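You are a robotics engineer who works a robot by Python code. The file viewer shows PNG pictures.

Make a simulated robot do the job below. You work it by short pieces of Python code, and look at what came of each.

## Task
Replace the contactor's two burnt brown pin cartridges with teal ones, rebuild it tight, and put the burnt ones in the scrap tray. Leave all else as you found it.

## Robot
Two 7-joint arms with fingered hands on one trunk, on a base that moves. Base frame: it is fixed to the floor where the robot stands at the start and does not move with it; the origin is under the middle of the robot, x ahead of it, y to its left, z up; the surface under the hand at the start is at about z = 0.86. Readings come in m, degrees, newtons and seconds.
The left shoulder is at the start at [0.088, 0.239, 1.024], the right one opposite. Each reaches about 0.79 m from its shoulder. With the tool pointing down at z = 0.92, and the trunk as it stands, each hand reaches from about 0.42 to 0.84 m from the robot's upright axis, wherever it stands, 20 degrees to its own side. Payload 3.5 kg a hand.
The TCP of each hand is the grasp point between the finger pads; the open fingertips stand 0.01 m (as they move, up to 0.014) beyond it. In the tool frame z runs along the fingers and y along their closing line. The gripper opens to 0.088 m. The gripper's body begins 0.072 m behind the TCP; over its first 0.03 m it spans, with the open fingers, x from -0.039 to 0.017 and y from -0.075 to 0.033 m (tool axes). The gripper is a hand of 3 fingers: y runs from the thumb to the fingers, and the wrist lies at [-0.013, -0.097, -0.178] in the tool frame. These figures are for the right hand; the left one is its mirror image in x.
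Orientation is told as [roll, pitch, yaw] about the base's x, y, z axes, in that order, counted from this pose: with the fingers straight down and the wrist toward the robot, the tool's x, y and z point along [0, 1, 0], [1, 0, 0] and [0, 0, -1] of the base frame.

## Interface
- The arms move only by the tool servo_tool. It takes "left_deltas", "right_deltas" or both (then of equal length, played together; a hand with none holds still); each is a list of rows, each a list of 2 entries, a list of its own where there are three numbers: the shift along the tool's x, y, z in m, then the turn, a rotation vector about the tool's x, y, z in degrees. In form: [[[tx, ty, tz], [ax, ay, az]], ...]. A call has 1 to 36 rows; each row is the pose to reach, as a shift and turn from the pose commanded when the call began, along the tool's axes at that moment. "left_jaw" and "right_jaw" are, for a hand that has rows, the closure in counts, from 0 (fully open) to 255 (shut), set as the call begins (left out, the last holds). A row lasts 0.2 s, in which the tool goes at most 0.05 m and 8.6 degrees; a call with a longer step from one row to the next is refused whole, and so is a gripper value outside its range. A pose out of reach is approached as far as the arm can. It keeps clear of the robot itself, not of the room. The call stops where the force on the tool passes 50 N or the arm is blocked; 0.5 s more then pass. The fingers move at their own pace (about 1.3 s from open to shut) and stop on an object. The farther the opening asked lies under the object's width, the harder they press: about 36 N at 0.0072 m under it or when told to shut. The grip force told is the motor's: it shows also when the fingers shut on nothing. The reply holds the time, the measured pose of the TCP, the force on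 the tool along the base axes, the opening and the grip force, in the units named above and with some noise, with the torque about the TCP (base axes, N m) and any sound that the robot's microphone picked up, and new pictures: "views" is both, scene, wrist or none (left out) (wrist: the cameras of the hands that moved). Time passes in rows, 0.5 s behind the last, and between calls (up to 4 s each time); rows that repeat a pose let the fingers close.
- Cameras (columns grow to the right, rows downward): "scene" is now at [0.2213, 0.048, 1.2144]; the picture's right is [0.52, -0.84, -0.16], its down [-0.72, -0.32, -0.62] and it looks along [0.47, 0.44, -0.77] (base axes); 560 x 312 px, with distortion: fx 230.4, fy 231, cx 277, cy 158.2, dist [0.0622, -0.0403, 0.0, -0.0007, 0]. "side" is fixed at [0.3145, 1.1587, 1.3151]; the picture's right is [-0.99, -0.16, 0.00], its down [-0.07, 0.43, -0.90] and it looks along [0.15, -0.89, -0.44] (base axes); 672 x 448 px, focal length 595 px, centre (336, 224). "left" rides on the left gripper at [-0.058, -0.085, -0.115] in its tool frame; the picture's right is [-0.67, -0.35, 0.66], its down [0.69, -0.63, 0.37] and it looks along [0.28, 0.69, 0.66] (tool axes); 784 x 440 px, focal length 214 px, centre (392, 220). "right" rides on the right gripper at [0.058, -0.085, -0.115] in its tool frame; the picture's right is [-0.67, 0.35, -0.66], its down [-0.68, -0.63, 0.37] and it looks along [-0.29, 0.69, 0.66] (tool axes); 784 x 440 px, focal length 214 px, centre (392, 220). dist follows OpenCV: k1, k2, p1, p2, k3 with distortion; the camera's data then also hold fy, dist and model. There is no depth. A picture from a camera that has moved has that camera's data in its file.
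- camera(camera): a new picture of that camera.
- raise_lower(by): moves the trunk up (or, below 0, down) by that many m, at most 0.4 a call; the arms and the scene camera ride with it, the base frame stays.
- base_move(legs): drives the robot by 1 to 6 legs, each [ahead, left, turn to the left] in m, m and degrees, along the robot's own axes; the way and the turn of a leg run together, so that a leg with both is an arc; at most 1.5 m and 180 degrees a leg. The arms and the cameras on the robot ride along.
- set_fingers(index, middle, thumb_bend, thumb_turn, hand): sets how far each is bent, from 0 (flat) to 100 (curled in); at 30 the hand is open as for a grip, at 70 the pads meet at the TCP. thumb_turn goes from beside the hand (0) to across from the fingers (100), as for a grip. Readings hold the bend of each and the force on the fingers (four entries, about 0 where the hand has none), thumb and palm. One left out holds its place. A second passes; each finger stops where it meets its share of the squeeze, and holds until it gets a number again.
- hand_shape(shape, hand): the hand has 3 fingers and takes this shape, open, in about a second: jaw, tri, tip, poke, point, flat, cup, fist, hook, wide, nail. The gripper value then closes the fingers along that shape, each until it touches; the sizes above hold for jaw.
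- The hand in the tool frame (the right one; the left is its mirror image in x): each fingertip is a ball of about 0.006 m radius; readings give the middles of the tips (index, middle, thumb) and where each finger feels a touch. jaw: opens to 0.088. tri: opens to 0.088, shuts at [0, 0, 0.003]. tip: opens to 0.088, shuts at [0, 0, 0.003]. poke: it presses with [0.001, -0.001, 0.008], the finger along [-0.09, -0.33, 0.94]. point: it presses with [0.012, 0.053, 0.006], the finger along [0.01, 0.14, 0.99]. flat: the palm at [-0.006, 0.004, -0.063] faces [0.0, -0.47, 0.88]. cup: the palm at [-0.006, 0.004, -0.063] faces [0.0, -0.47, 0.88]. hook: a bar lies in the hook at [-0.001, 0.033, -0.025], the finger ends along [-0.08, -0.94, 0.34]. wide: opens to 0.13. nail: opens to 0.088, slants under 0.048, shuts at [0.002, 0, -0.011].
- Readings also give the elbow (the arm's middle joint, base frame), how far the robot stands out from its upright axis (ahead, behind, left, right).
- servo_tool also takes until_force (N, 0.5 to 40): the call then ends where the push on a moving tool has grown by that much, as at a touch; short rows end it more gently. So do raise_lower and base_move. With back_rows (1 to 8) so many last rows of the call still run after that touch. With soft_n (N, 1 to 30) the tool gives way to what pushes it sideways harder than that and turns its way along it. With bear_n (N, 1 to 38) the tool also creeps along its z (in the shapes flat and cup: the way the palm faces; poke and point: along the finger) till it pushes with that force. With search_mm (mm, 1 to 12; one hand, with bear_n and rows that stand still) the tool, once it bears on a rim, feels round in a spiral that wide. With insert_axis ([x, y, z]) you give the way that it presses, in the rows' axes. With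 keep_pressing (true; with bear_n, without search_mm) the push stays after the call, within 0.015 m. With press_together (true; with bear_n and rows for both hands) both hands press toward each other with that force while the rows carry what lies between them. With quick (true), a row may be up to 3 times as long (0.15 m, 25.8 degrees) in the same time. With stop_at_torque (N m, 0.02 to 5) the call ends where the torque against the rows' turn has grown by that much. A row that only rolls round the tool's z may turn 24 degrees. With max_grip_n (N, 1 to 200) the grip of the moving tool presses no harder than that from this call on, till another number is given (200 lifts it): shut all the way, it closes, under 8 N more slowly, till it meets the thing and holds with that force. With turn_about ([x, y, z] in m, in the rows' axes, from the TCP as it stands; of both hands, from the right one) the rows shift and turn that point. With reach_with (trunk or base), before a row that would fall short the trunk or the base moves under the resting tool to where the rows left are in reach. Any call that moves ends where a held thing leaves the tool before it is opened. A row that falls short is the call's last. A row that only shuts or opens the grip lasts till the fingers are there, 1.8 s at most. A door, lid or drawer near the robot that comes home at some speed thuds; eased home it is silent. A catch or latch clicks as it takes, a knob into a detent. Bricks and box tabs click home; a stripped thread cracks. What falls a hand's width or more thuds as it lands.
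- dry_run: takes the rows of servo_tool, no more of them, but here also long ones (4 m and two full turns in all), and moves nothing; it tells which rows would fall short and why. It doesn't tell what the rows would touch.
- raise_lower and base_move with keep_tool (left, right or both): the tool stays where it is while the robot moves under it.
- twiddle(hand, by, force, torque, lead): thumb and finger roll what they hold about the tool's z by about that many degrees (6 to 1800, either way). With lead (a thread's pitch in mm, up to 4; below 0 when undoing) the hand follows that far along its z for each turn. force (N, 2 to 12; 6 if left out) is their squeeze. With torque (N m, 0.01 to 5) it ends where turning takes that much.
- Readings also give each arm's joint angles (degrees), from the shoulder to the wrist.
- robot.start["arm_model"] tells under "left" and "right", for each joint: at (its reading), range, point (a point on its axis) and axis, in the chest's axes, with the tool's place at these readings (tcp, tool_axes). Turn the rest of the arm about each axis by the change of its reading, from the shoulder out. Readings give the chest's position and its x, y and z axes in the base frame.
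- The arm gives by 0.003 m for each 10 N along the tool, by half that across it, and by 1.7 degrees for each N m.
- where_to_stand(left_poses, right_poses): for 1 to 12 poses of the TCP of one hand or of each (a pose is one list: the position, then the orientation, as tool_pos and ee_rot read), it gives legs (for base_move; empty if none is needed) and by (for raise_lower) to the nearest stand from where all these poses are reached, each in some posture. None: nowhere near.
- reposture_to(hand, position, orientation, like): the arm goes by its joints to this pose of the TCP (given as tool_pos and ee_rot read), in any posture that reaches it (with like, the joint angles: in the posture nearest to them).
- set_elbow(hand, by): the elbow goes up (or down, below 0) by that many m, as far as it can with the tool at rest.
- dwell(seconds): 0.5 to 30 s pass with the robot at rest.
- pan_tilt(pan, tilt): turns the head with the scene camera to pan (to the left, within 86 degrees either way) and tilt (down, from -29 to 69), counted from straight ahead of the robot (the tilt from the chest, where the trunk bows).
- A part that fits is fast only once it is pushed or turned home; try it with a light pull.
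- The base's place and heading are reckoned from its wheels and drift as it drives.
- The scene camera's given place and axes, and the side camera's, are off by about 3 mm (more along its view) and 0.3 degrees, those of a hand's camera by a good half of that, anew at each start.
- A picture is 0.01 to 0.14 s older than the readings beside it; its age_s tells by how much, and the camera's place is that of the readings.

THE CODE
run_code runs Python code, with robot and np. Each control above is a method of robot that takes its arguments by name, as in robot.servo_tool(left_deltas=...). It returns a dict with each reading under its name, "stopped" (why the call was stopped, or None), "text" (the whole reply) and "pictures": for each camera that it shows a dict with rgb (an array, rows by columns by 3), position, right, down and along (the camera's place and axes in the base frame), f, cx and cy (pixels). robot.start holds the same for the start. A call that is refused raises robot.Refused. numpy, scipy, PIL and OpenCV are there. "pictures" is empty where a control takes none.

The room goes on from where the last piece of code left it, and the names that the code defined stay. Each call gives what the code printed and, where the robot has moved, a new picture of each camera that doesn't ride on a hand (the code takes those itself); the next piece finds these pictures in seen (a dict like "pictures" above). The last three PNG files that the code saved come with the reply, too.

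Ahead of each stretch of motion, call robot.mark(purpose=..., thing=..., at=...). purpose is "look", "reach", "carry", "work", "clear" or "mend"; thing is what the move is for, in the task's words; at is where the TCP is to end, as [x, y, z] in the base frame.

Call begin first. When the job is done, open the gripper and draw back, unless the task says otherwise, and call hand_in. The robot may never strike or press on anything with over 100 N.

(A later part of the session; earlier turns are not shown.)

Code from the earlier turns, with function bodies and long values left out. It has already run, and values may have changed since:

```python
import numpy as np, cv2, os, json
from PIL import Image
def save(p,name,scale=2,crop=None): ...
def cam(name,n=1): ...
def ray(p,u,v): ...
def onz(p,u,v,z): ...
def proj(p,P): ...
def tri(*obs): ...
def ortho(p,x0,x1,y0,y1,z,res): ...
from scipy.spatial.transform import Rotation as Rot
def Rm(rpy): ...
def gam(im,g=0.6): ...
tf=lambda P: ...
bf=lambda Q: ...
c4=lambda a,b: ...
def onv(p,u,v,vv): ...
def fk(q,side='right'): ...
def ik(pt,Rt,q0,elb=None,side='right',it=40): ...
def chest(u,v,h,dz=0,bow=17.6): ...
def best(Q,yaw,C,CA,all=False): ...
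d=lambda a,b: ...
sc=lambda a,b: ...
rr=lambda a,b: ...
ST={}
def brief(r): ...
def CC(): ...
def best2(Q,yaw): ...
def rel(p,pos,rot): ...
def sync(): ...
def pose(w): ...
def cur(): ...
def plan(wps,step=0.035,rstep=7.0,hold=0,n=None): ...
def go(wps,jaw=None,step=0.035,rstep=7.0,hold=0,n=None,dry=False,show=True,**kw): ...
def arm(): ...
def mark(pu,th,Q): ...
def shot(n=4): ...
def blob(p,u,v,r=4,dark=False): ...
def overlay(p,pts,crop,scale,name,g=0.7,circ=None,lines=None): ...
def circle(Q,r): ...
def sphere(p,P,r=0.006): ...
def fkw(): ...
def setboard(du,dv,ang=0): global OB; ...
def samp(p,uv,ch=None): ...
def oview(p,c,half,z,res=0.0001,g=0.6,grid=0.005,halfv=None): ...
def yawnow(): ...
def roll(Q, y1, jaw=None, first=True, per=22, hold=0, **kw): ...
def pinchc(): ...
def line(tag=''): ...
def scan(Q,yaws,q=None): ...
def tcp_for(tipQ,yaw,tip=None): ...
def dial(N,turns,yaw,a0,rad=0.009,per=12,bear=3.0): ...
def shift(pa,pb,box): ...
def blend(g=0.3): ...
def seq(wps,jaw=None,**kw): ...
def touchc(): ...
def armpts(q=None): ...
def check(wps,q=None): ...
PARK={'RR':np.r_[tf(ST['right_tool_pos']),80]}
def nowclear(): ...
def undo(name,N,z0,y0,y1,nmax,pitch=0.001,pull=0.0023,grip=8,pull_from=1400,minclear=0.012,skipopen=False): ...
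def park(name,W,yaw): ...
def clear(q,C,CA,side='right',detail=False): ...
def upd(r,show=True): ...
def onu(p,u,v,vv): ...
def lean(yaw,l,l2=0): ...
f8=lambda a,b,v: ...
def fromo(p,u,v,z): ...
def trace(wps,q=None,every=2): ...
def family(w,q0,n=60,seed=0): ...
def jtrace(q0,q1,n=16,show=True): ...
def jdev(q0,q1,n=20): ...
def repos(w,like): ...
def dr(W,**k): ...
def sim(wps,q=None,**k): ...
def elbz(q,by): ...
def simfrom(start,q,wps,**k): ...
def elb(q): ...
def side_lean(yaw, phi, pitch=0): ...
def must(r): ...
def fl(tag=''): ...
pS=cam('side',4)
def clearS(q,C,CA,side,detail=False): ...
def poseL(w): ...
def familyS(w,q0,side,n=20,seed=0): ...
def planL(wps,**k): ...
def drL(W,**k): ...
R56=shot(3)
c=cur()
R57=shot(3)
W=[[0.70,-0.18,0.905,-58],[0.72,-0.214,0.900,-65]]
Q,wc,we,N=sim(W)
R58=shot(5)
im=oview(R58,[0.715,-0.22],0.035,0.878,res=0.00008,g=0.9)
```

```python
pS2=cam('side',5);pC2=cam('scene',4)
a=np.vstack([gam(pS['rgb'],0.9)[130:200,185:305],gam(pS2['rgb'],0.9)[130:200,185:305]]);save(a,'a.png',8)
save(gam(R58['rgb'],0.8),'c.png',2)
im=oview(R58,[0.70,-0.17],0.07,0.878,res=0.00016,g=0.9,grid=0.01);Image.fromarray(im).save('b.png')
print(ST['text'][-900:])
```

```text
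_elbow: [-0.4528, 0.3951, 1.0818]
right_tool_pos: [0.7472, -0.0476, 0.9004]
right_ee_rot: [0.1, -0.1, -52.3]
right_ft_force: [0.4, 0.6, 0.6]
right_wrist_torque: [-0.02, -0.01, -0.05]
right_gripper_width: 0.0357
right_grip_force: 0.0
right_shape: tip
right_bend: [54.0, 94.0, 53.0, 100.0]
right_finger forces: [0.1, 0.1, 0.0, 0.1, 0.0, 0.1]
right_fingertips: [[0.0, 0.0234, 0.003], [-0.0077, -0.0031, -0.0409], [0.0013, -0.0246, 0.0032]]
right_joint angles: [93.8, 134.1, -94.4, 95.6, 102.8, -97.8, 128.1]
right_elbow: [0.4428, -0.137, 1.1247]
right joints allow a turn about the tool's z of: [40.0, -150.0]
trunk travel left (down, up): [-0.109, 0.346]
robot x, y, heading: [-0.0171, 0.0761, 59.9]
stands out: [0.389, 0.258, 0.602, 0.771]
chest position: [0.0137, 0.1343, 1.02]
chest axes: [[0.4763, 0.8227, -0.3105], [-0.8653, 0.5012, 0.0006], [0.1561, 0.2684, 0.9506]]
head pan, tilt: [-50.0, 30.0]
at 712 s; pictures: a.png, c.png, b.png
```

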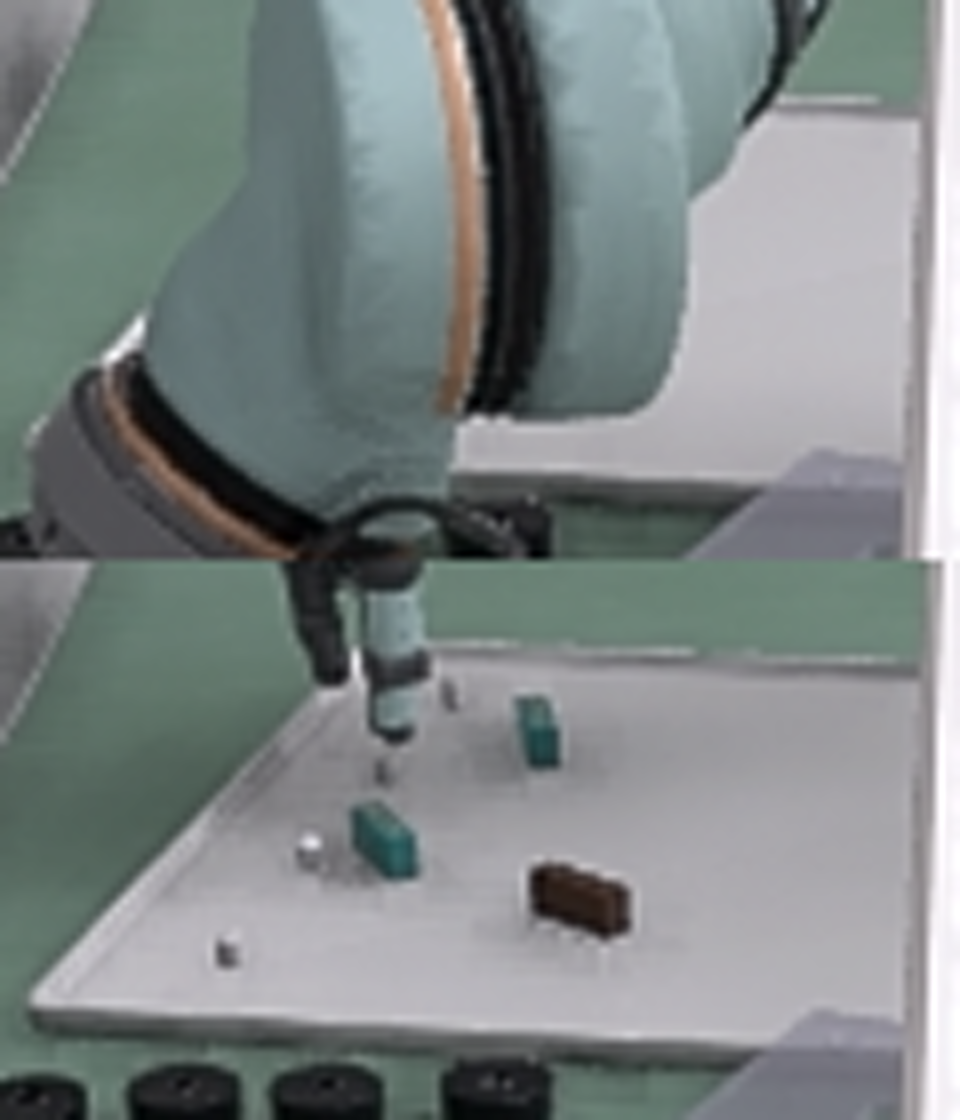

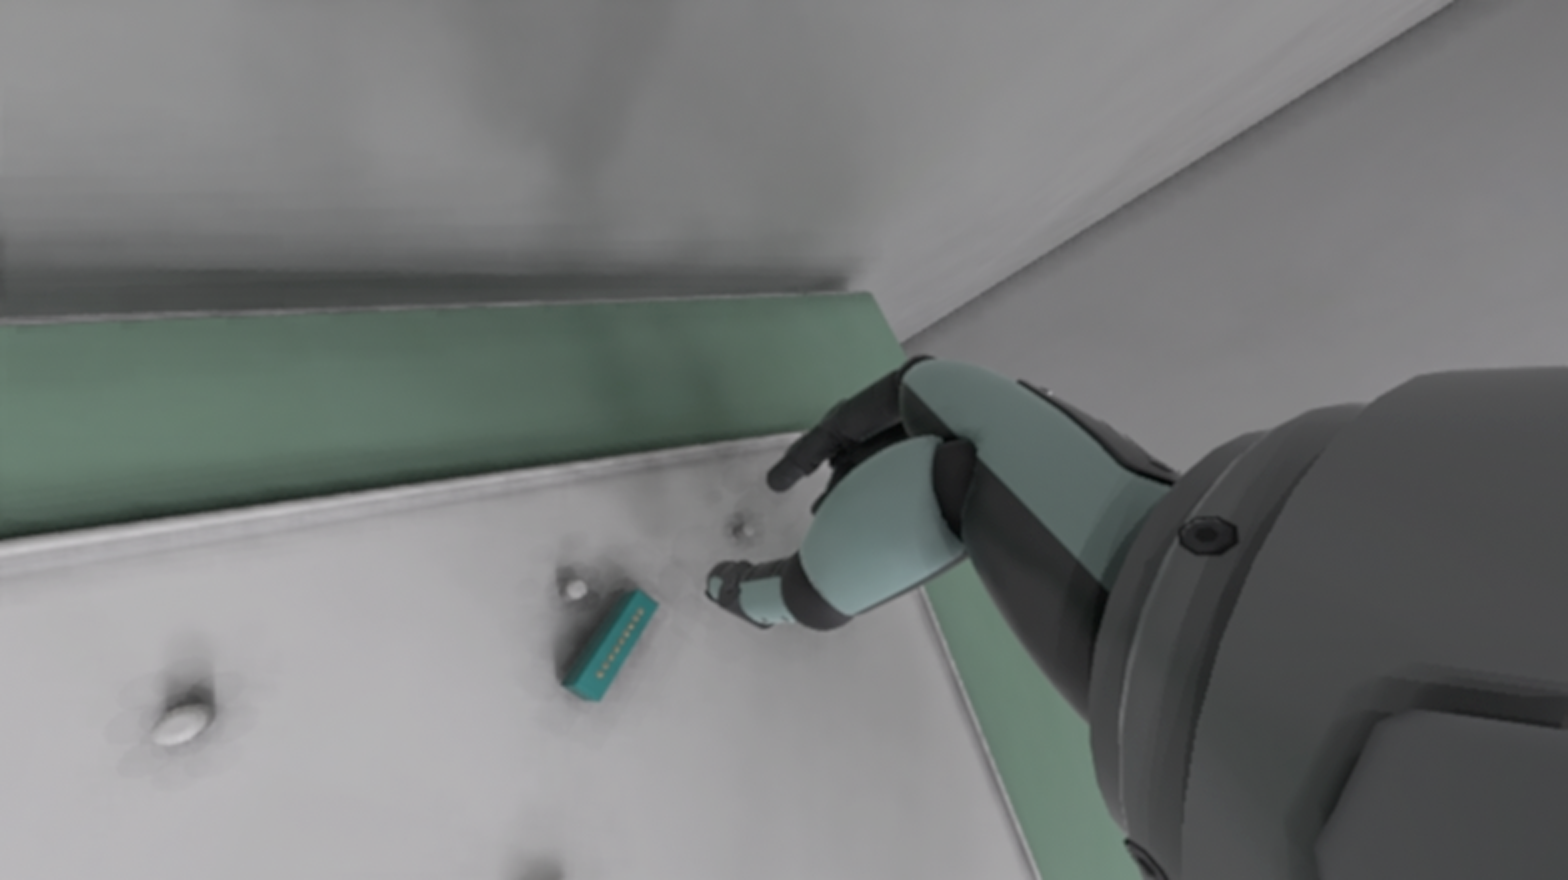

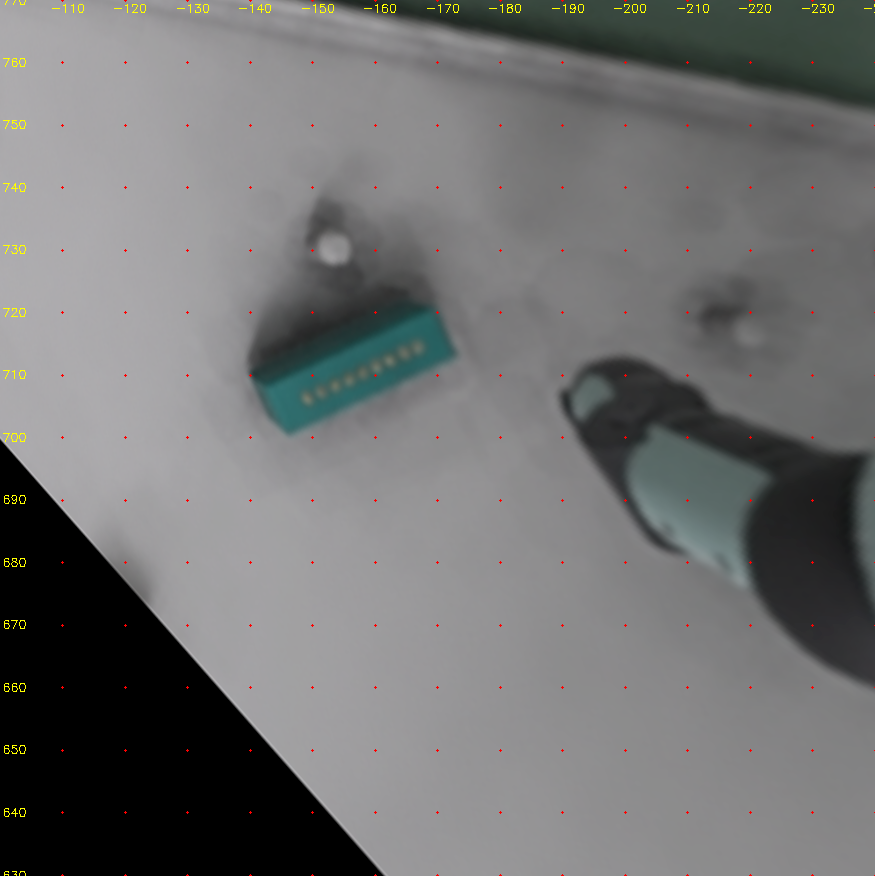

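```python
mark('reach','teal cartridge',[0.7105,-0.158,0.879])
must(go([[0.7125,-0.168,0.899,-65],[0.7105,-0.158,0.893,-65]],jaw=138));blend(0.5)
R59=shot(5);save(gam(R59['rgb'],0.8),'c.png',5,crop=[300,190,500,350])
im=oview(R59,[0.711,-0.158],0.03,0.878,res=0.00007,g=0.9);Image.fromarray(im).save('a.png')
print(ST['right_fingertips'],cur())
```

```text
t 713.3 uvz [ 0.7102 -0.1568  0.8916] rot 0.2 -0.4 -65.0 F [-0.6 -0.3 -0.4] tq [0.0, 0.01, -0.01] w 0.0396 g 0.1 ff [0.0, 0.0, 0.0, 0.0, 0.1, 0.0]
    {"right joints allow a turn about the tool's z of": [30.0, -160.0]}
    q [90.4, 130.9, -90.0, 102.6, 105.6, -103.1, 139.8] elbow [ 0.414 -0.221  1.13 ] clear upper 0.093 trunk -0.109
[[0.0007, 0.0258, 0.0027], [-0.0084, -0.0026, -0.0402], [-0.0003, -0.0257, 0.0023]] [  0.7104  -0.1574   0.8923 -64.9823]
at 713 s; pictures: scene, side, c.png, a.png
```

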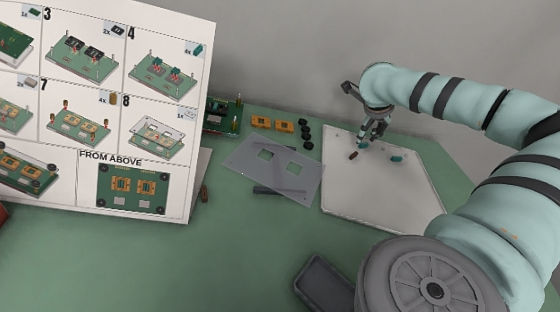

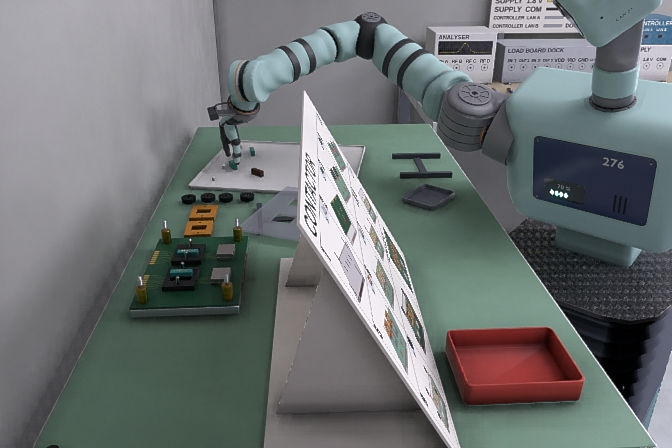

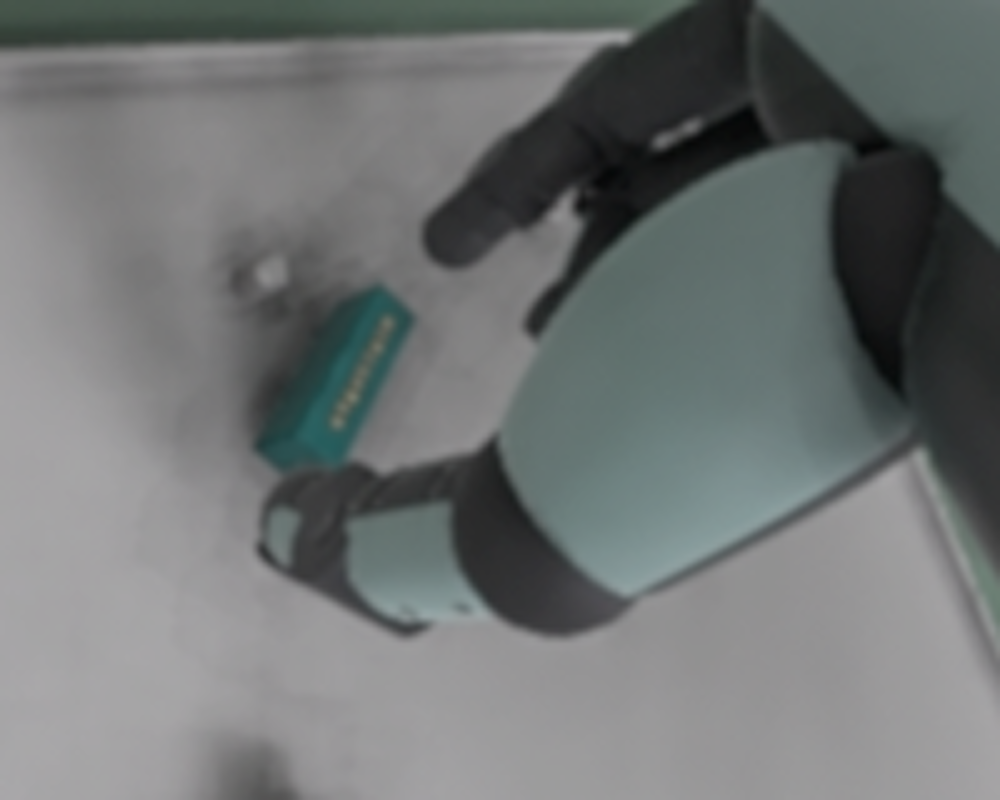

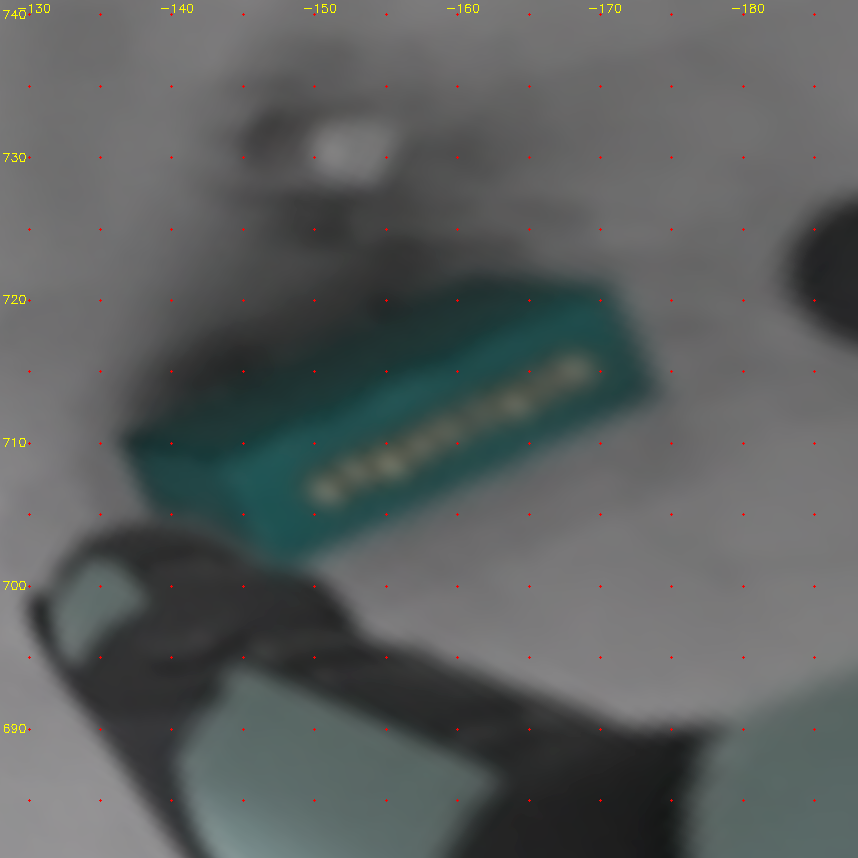

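```python
c=cur()
must(go([c[0]+0.0004,c[1]-0.001,0.8788,-65],jaw=138,n=4));
must(seq([None]*3,jaw=255,max_grip_n=9));fl('grip');print(ST['right_fingertips'])
R60=shot(5);save(gam(R60['rgb'],0.8),'c.png',5,crop=[300,190,500,350])
```

```text
t 714.4 uvz [ 0.7131 -0.1581  0.878 ] rot 0.3 0.1 -65.2 F [-0.1  0.   0.1] tq [0.01, 0.0, -0.02] w 0.0396 g 0.1 ff [0.0, 0.1, 0.0, 0.0, 0.1, 0.0]
    {"right joints allow a turn about the tool's z of": [30.0, -160.0]}
    q [89.9, 130.3, -91.8, 102.4, 104.2, -99.9, 139.4] elbow [ 0.413 -0.22   1.128] clear upper 0.093 trunk -0.109
grip 715.9 [ 0.7129 -0.1581  0.8781] cmd [  0.7108  -0.1584   0.8788 -65.    ] F [-0.16 -0.13  0.2 ] w 0.0256 g 9.4 ff [8.0, 0.0, 0.0, 0.0, 7.9, 0.0] [[0.0, 0.0152, 0.0025], None, [0.0, -0.0158, 0.0015]]
[[0.0001, 0.0182, 0.0026], [-0.006, -0.0028, -0.0443], [-0.0004, -0.0191, 0.0019]]
at 716 s; pictures: scene, side, c.png
```

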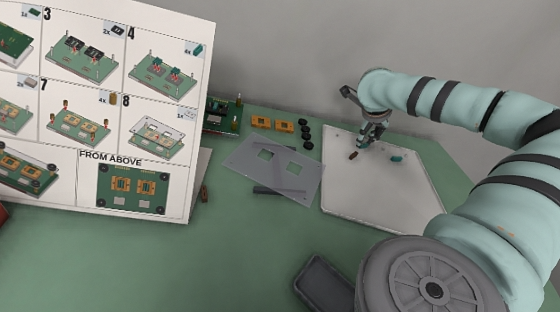

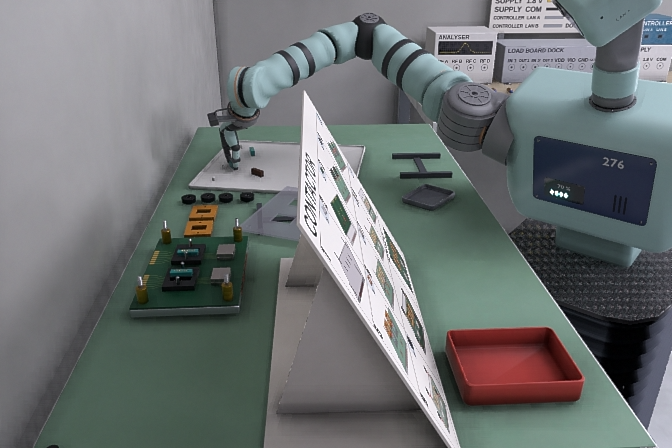

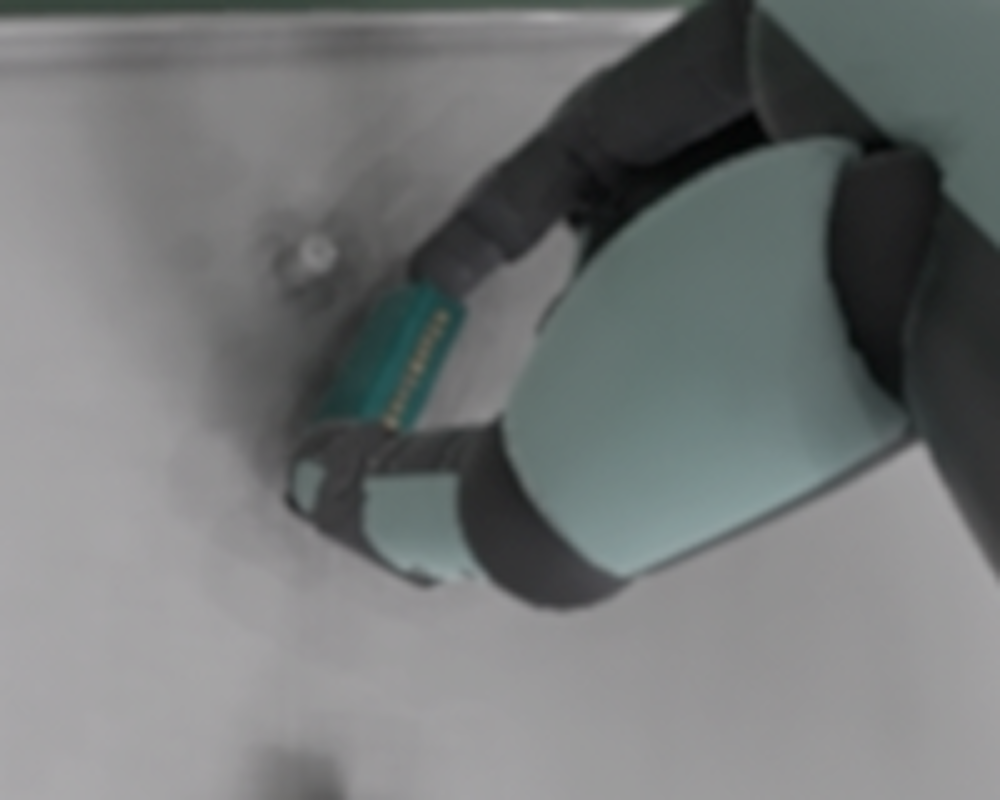

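```python
c=cur()
W=[[c[0],c[1]+0.003,0.90,-64],[0.722,-0.04,0.915,-42],[0.735,0.13,0.928,-12],[0.7372,0.235,0.925,0],[0.7372,0.2506,0.906,0]]
Q,wc,we,N=sim(W,step=0.03);print(N,round(wc,3),round(we,3),Q[-1].round(),dr(W,step=0.03))
assert wc>0.02 and we<0.002
mark('carry','teal cartridge into the right socket',[0.7372,0.2506,0.893])
must(go(W,jaw=255,max_grip_n=9,step=0.03));blend(0.5);fl()
R61=shot(8);save(gam(R61['rgb'],0.6),'c.png',6,crop=[310,200,470,330])
im=oview(R61,[0.737,0.257],0.032,0.885,res=0.00008,g=0.5);Image.fromarray(im).save('a.png')
pS=cam('side',4);save(gam(pS['rgb'],0.7),'b.png',8,crop=[130,200,260,290])
```

```text
19 0.038 0.0 [100.  85. -77.  92.  95. -97. 110.] (19, 'every row is in reach')
t 720.3 uvz [0.7377 0.2508 0.9058] rot -0.1 -0.1 -0.2 F [-0.3  1.2  0. ] tq [-0.03, 0.03, 0.02] w 0.0256 g 9.0 ff [8.0, 0.1, 0.0, 0.0, 8.0, 0.0]
    {"right joints allow a turn about the tool's z of": [80.0, -130.0]}
    q [99.3, 85.4, -75.8, 92.7, 95.0, -97.8, 110.3] elbow [ 0.546 -0.038  1.085] clear disc 0.04 trunk -0.109
 720.3 [0.7377 0.2508 0.9058] cmd [ 0.7375  0.2507  0.9059 -0.0875] F [-0.34  1.21  0.  ] w 0.0256 g 9.0 ff [8.0, 0.1, 0.0, 0.0, 8.0, 0.0] [[0.0005, 0.0144, 0.0031], None, [-0.0005, -0.0138, 0.0011]]
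at 720 s; pictures: scene, side, c.png, a.png, b.png
```

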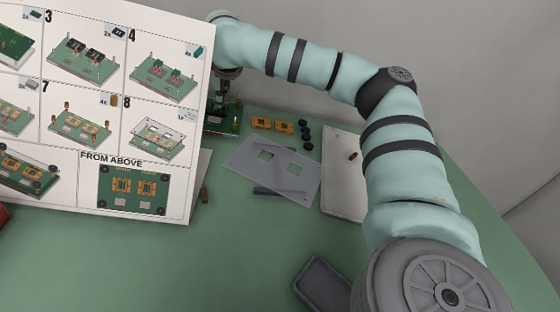

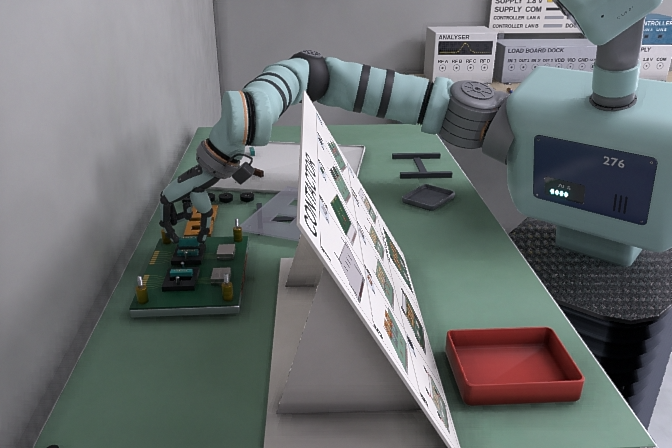

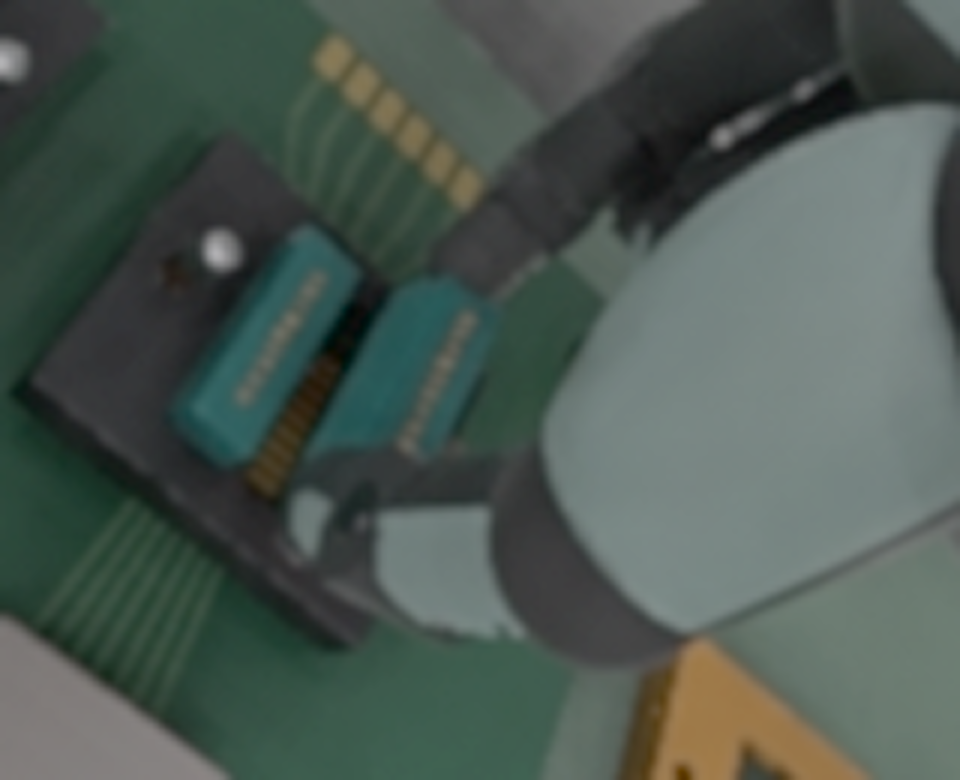

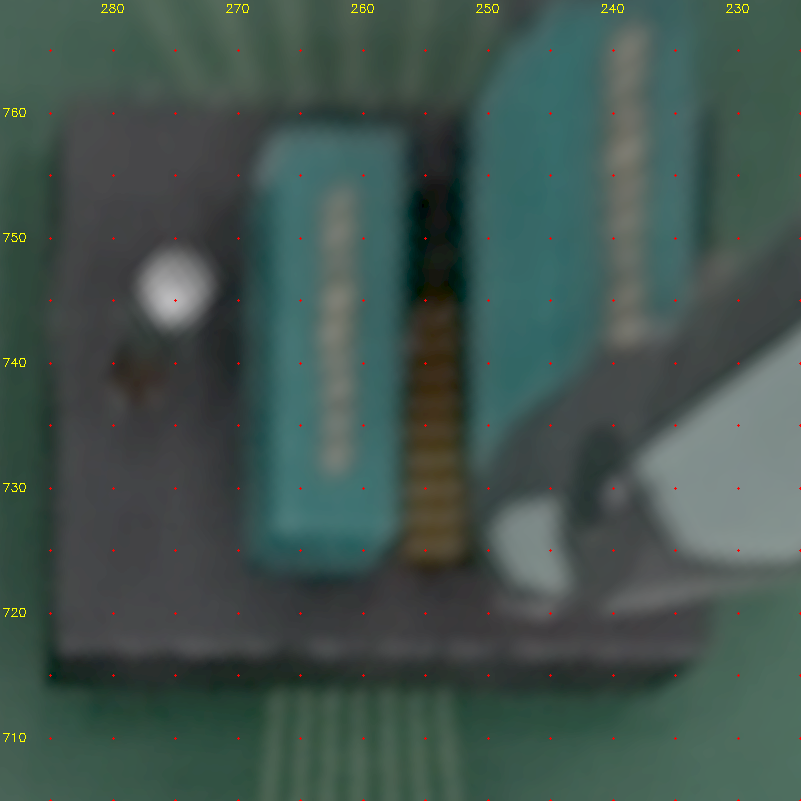

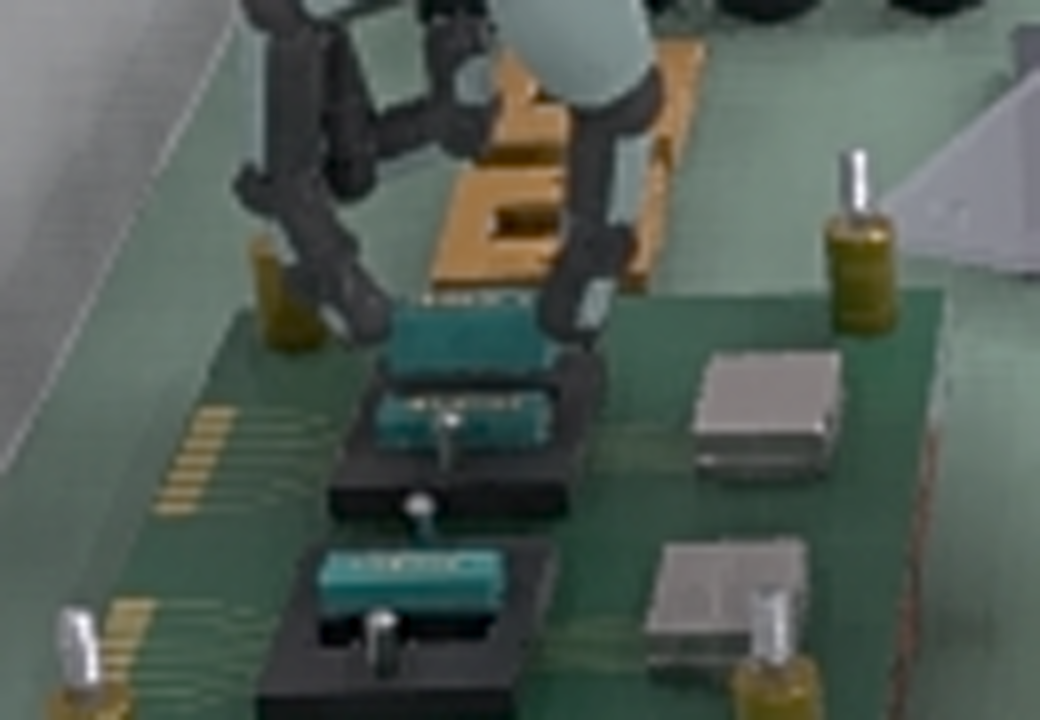

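```python
def box(c,L=0.031,Wd=0.0102,z0=0.885,z1=0.890,yaw=0):
    a=np.radians(yaw);e1=np.array([np.cos(a),np.sin(a)]);e2=np.array([-np.sin(a),np.cos(a)])
    cs=[np.array(c[:2])+s*L/2*e1+t*Wd/2*e2 for s,t in((1,1),(1,-1),(-1,-1),(-1,1),(1,1))]
    Ls=[[bf([*p,z]) for p in cs] for z in (z0,z1)]+[[bf([*p,z0]),bf([*p,z1])] for p in cs[:4]]
    return Ls
print(tf(R61['position']))
def tealmask(p):
    r=p['rgb'].astype(np.float32);return (r[...,1]+r[...,2])/2-r[...,0]+(r[...,2]-r[...,1])*1.5
pS=cam('side',10)
for p,name,crop,sc in((R61,'a.png',[330,228,400,290],14),(pS,'b.png',[168,230,208,264],24)):
    m=tealmask(p);q=dict(p);mm=np.clip((m-m[crop[1]:crop[3],crop[0]:crop[2]].min())/np.ptp(m[crop[1]:crop[3],crop[0]:crop[2]]),0,1)
    overlay(p,[],crop,sc,name,g=0.55,lines=box([0.7393,0.2637])+box([0.7380,0.2501],z0=0.8938,z1=0.9060))
```

```text
[0.6541 0.3109 1.0222]
at 720 s; pictures: a.png, b.png
```

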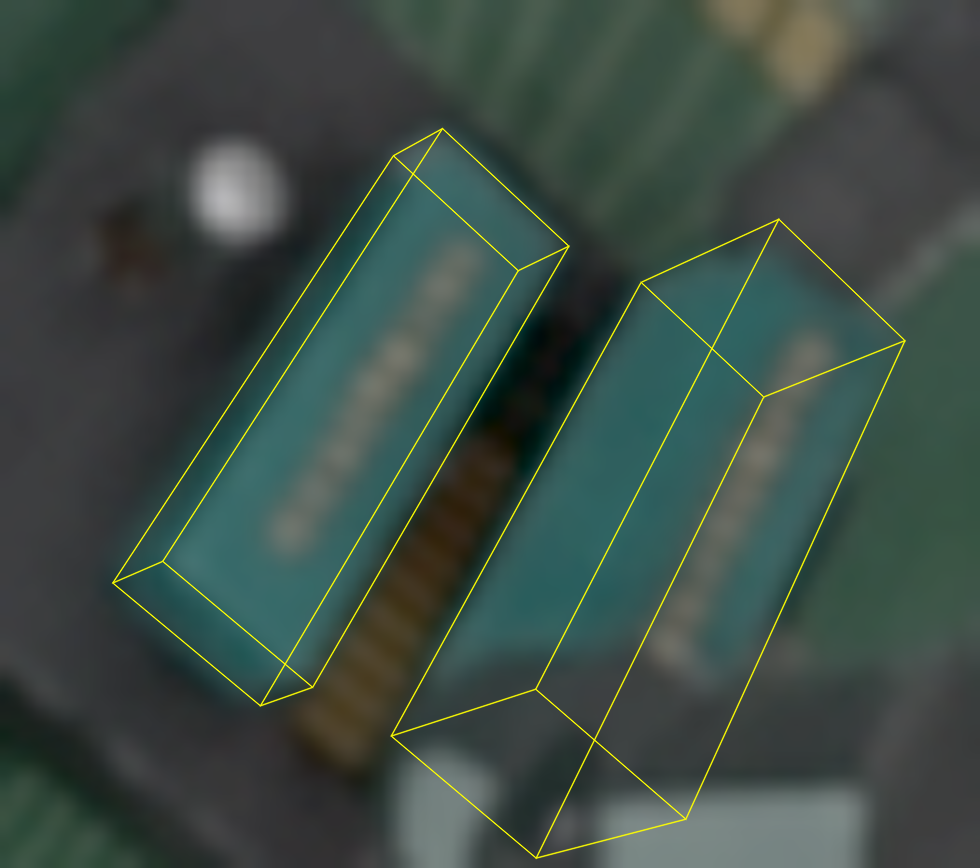

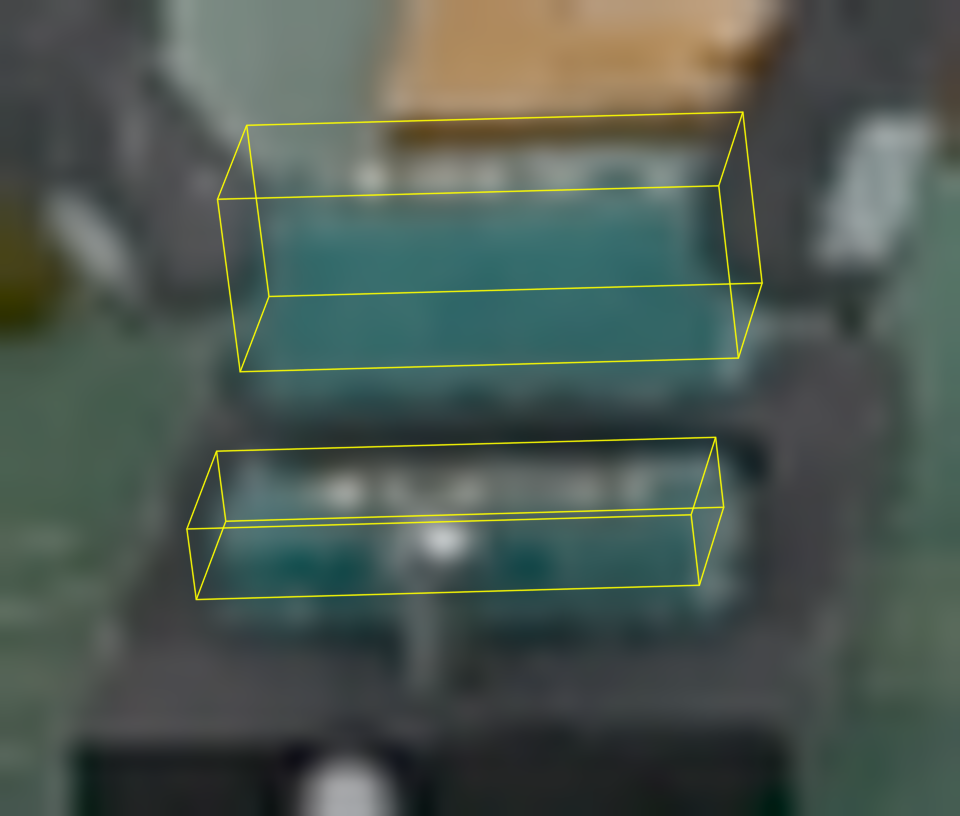

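```python
from scipy.spatial import ConvexHull
from scipy.ndimage import gaussian_filter
def boxpts(c,L,Wd,z0,z1,yaw,roll=0):
    Rz=Rot.from_euler('xz',[roll,yaw],degrees=True).as_matrix()
    P=np.array([[s*L/2,t*Wd/2,k*(z1-z0)/2] for s in(1,-1) for t in(1,-1) for k in(1,-1)])@Rz.T+[c[0],c[1],(z0+z1)/2]
    return P
def sil(p,P,crop,sig=1.0):
    x=proj(p,bf(P));h=ConvexHull(x);Y,X=np.mgrid[crop[1]:crop[3],crop[0]:crop[2]]+0.5
    d=(np.stack([X,Y],-1)@h.equations[:,:2].T+h.equations[:,2]).max(-1)
    return gaussian_filter(np.clip(0.5-d,0,1),sig)
def tm(p):
    r=p['rgb'].astype(np.float32)+4;return np.log((r[...,1]+r[...,2])/2/r[...,0])
ims=[]
for p,crop in((R58,[275,285,340,360]),(R59,[345,240,390,290]),(R60,[355,238,400,285]),(R61,[330,228,400,290])):
    m=tm(p)[crop[1]:crop[3],crop[0]:crop[2]];ims.append(cv2.resize(np.clip(m/m.max()*255,0,255).astype(np.uint8),(480,520),interpolation=cv2.INTER_CUBIC))
Image.fromarray(np.vstack([np.hstack(ims[:2]),np.hstack(ims[2:])])).save('a.png')
print(shift(R60,R61,[378,250,392,268]))
a=np.hstack([gam(R60['rgb'],0.8)[238:290,355:400],gam(R61['rgb'],0.55)[238:290,355:400]]);save(a,'b.png',14)
```

```text
Traceback (most recent call last):
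  File "code126", line 17, in <module>
    print(shift(R60,R61,[378,250,392,268]))
          ~~~~~^^^^^^^^^^^^^^^^^^^^^^^^^^^
  File "code31", line 6, in shift
    _,W=cv2.findTransformECC(a[y0:y1,x0:x1].copy(),b[y0-m:y1+m,x0-m:x1+m].copy(),W,cv2.MOTION_TRANSLATION,(3,100,1e-6),None,3)
        ~~~~~~~~~~~~~~~~~~~~^^^^^^^^^^^^^^^^^^^^^^^^^^^^^^^^^^^^^^^^^^^^^^^^^^^^^^^^^^^^^^^^^^^^^^^^^^^^^^^^^^^^^^^^^^^^^^^^^^
cv2.error: OpenCV(4.12.0) /io/opencv/modules/video/src/ecc.cpp:589: error: (-7:Iterations do not converge) The algorithm stopped before its convergence. The correlation is going to be minimized. Images may be uncorrelated or non-overlapped in function 'findTransformECC'
at 720 s; pictures: a.png
```

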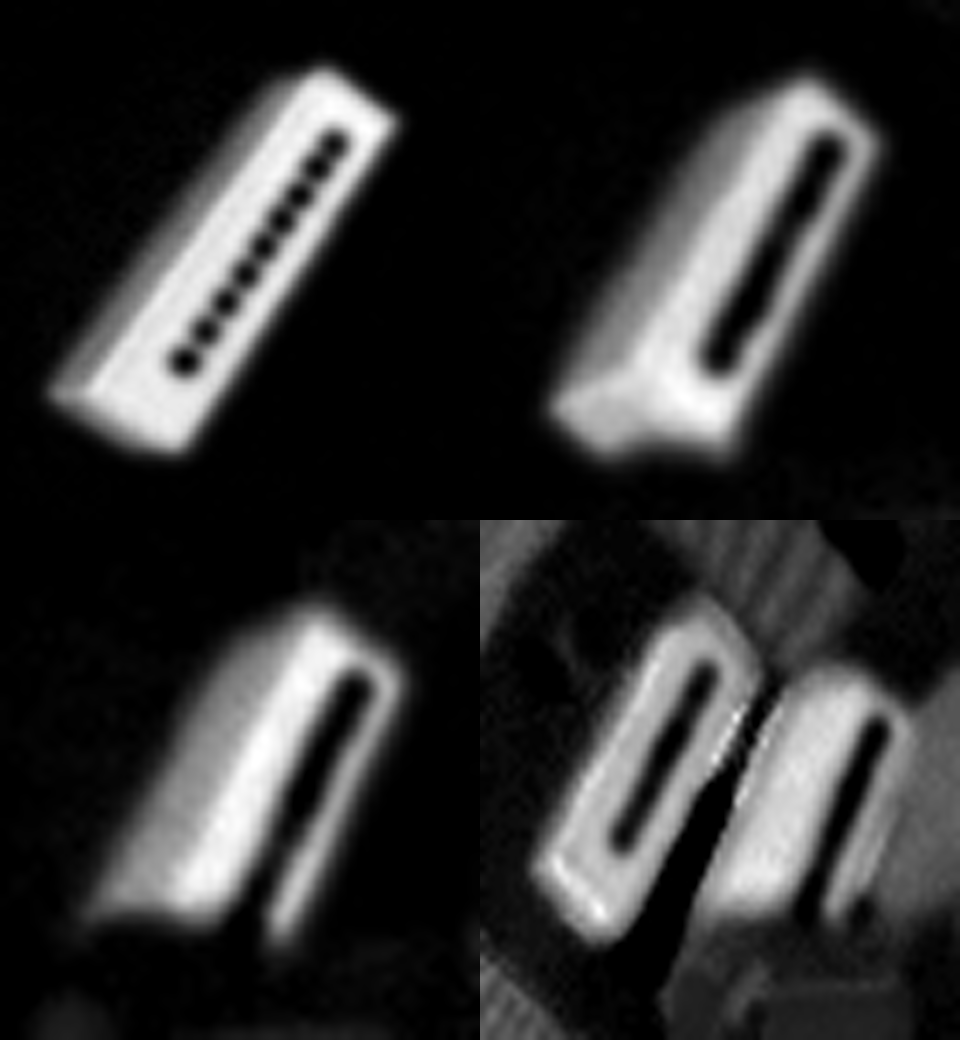

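```python
from scipy.ndimage import map_coordinates
def pinrow(p,c,z,yaw=0,half=0.016,hw=0.003,show=False):
    # the row of gold pins near c on plane z: lateral line fit and the far / near end (half-height points)
    a=np.radians(yaw);e1=np.array([np.cos(a),np.sin(a)]);e2=np.array([-np.sin(a),np.cos(a)])
    s=np.arange(-half,half,0.0002);t=np.arange(-hw,hw,0.0001);S,Tt=np.meshgrid(s,t,indexing='ij')
    P=np.array(c[:2])+S[...,None]*e1+Tt[...,None]*e2
    x=proj(p,bf(np.concatenate([P,np.full(S.shape+(1,),z)],-1)))-0.5
    m=map_coordinates(p['rgb'][...,0].astype(np.float32),[x[...,1],x[...,0]],order=3)
    m=m-np.median(m[:,[0,1,-2,-1]][np.abs(s)<0.007]);pk=m.max(1);top=np.median(pk[np.abs(s)<0.006])
    w=np.clip(m-0.5*top,0,None);ok=(np.abs(s)<0.008)&(w.sum(1)>0)
    lat=(w*Tt).sum(1)[ok]/w.sum(1)[ok];k,b=np.polyfit(s[ok],lat,1)
    prof=np.array([np.interp(k*si+b,t,m[i]) for i,si in enumerate(s)]);i0=len(s)//2
    i=i0
    while i<len(s)-1 and prof[i]>0.5*top: i+=1
    j=i0
    while j>0 and prof[j]>0.5*top: j-=1
    f=lambda si:(np.array(c[:2])+si*e1+(k*si+b)*e2).round(5)
    return dict(far=f(s[i]),near=f(s[j]),mid=f(0),yaw=round(yaw+np.degrees(np.arctan(k)),2))
for z in (0.878,0.880,0.882):
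    print(z,'R58',pinrow(R58,[0.7105,-0.158],z,-65),'\n      R59',pinrow(R59,[0.711,-0.159],z,-65),'\n      R60',pinrow(R60,[0.711,-0.159],z,-65))
print('neigh',pinrow(R61,[0.739,0.2638],0.8905))
for z in (0.905,0.906,0.907): print(z,pinrow(R61,[0.738,0.2498],z))
def intool(p,Q): return Rm(p['tr']).T@(bf(Q)-p['tp'])
a=pinrow(R60,[0.711,-0.159],0.880,-65);print('R60 tool',intool(R60,[*a['far'],0.880]),intool(R60,[*a['mid'],0.880]))
z=tf(R61['tp'])[2]+0.880-tf(R60['tp'])[2];a=pinrow(R61,[0.738,0.2498],z);print('R61 tool',intool(R61,[*a['far'],z]),intool(R61,[*a['mid'],z]))
```

```text
0.878 R58 {'far': array([ 0.715 , -0.1678]), 'near': array([ 0.7057, -0.1481]), 'mid': array([ 0.7104, -0.158 ]), 'yaw': np.float64(-64.7)} 
      R59 {'far': array([ 0.7155, -0.1695]), 'near': array([ 0.7062, -0.1495]), 'mid': array([ 0.7107, -0.1592]), 'yaw': np.float64(-64.98)} 
      R60 {'far': array([ 0.7154, -0.1676]), 'near': array([ 0.7062, -0.148 ]), 'mid': array([ 0.7113, -0.1589]), 'yaw': np.float64(-64.76)}
0.88 R58 {'far': array([ 0.7133, -0.1626]), 'near': array([ 0.7072, -0.1496]), 'mid': array([ 0.711 , -0.1578]), 'yaw': np.float64(-64.68)} 
      R59 {'far': array([ 0.7158, -0.1676]), 'near': array([ 0.7065, -0.1483]), 'mid': array([ 0.7115, -0.1588]), 'yaw': np.float64(-64.24)} 
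      R60 {'far': array([ 0.7088, -0.16  ]), 'near': array([ 0.7088, -0.16  ]), 'mid': array([ 0.7088, -0.16  ]), 'yaw': np.float64(-67.36)}
0.882 R58 {'far': array([ 0.7093, -0.1586]), 'near': array([ 0.7093, -0.1586]), 'mid': array([ 0.7093, -0.1586]), 'yaw': np.float64(-62.65)} 
      R59 {'far': array([ 0.7102, -0.1594]), 'near': array([ 0.7102, -0.1594]), 'mid': array([ 0.7102, -0.1594]), 'yaw': np.float64(-74.28)} 
      R60 {'far': array([ 0.71  , -0.1637]), 'near': array([ 0.7041, -0.1507]), 'mid': array([ 0.7084, -0.1602]), 'yaw': np.float64(-65.62)}
neigh {'far': array([0.75 , 0.264]), 'near': array([0.7278, 0.2641]), 'mid': array([0.739, 0.264]), 'yaw': np.float64(-0.27)}
0.905 {'far': array([0.7504, 0.2495]), 'near': array([0.7284, 0.2493]), 'mid': array([0.738 , 0.2494]), 'yaw': np.float64(0.47)}
0.906 {'far': array([0.7496, 0.25  ]), 'near': array([0.7278, 0.2498]), 'mid': array([0.738 , 0.2499]), 'yaw': np.float64(0.42)}
0.907 {'far': array([0.7488, 0.2505]), 'near': array([0.7272, 0.2504]), 'mid': array([0.738 , 0.2504]), 'yaw': np.float64(0.41)}
R60 tool [-0.0045 -0.     -0.0019] [-0.0045 -0.     -0.0019]
R61 tool [ 0.0001  0.0105 -0.0019] [ 0.      0.0003 -0.0019]
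at 720 s; pictures: none, as the robot has not moved
```

```python
c=cur();Q0=[c[0]+0.0002,c[1]+0.0013];y=c[3]-0.6
r=seq([[*Q0,z,y] for z in (0.903,0.9005,0.8995,0.8985,0.8975,0.8965,0.8955,0.8945,0.8935,0.8925)],jaw=255,max_grip_n=9,until_force=2.5);fl()
R62=shot(8);save(gam(R62['rgb'],0.6),'c.png',6,crop=[310,200,470,330])
pS=cam('side',6);save(gam(pS['rgb'],0.7),'b.png',16,crop=[155,220,220,270])
```

```text
STOPPED stopped in row 10 (right hand): the force on the tool changed by as much as was asked; the commanded pose now lies on the row's line, as far along as the tool got
 722.7 [0.7384 0.2528 0.8951] cmd [ 0.7384  0.2528  0.8951 -0.65  ] F [-0.03 -0.61  2.  ] w 0.0256 g 8.9 ff [10.0, 0.0, 0.1, 0.0, 8.5, 0.0] [[-0.0005, 0.0165, 0.0044], None, [-0.0002, -0.0154, 0.0018]]
at 723 s; pictures: scene, side, c.png, b.png
```

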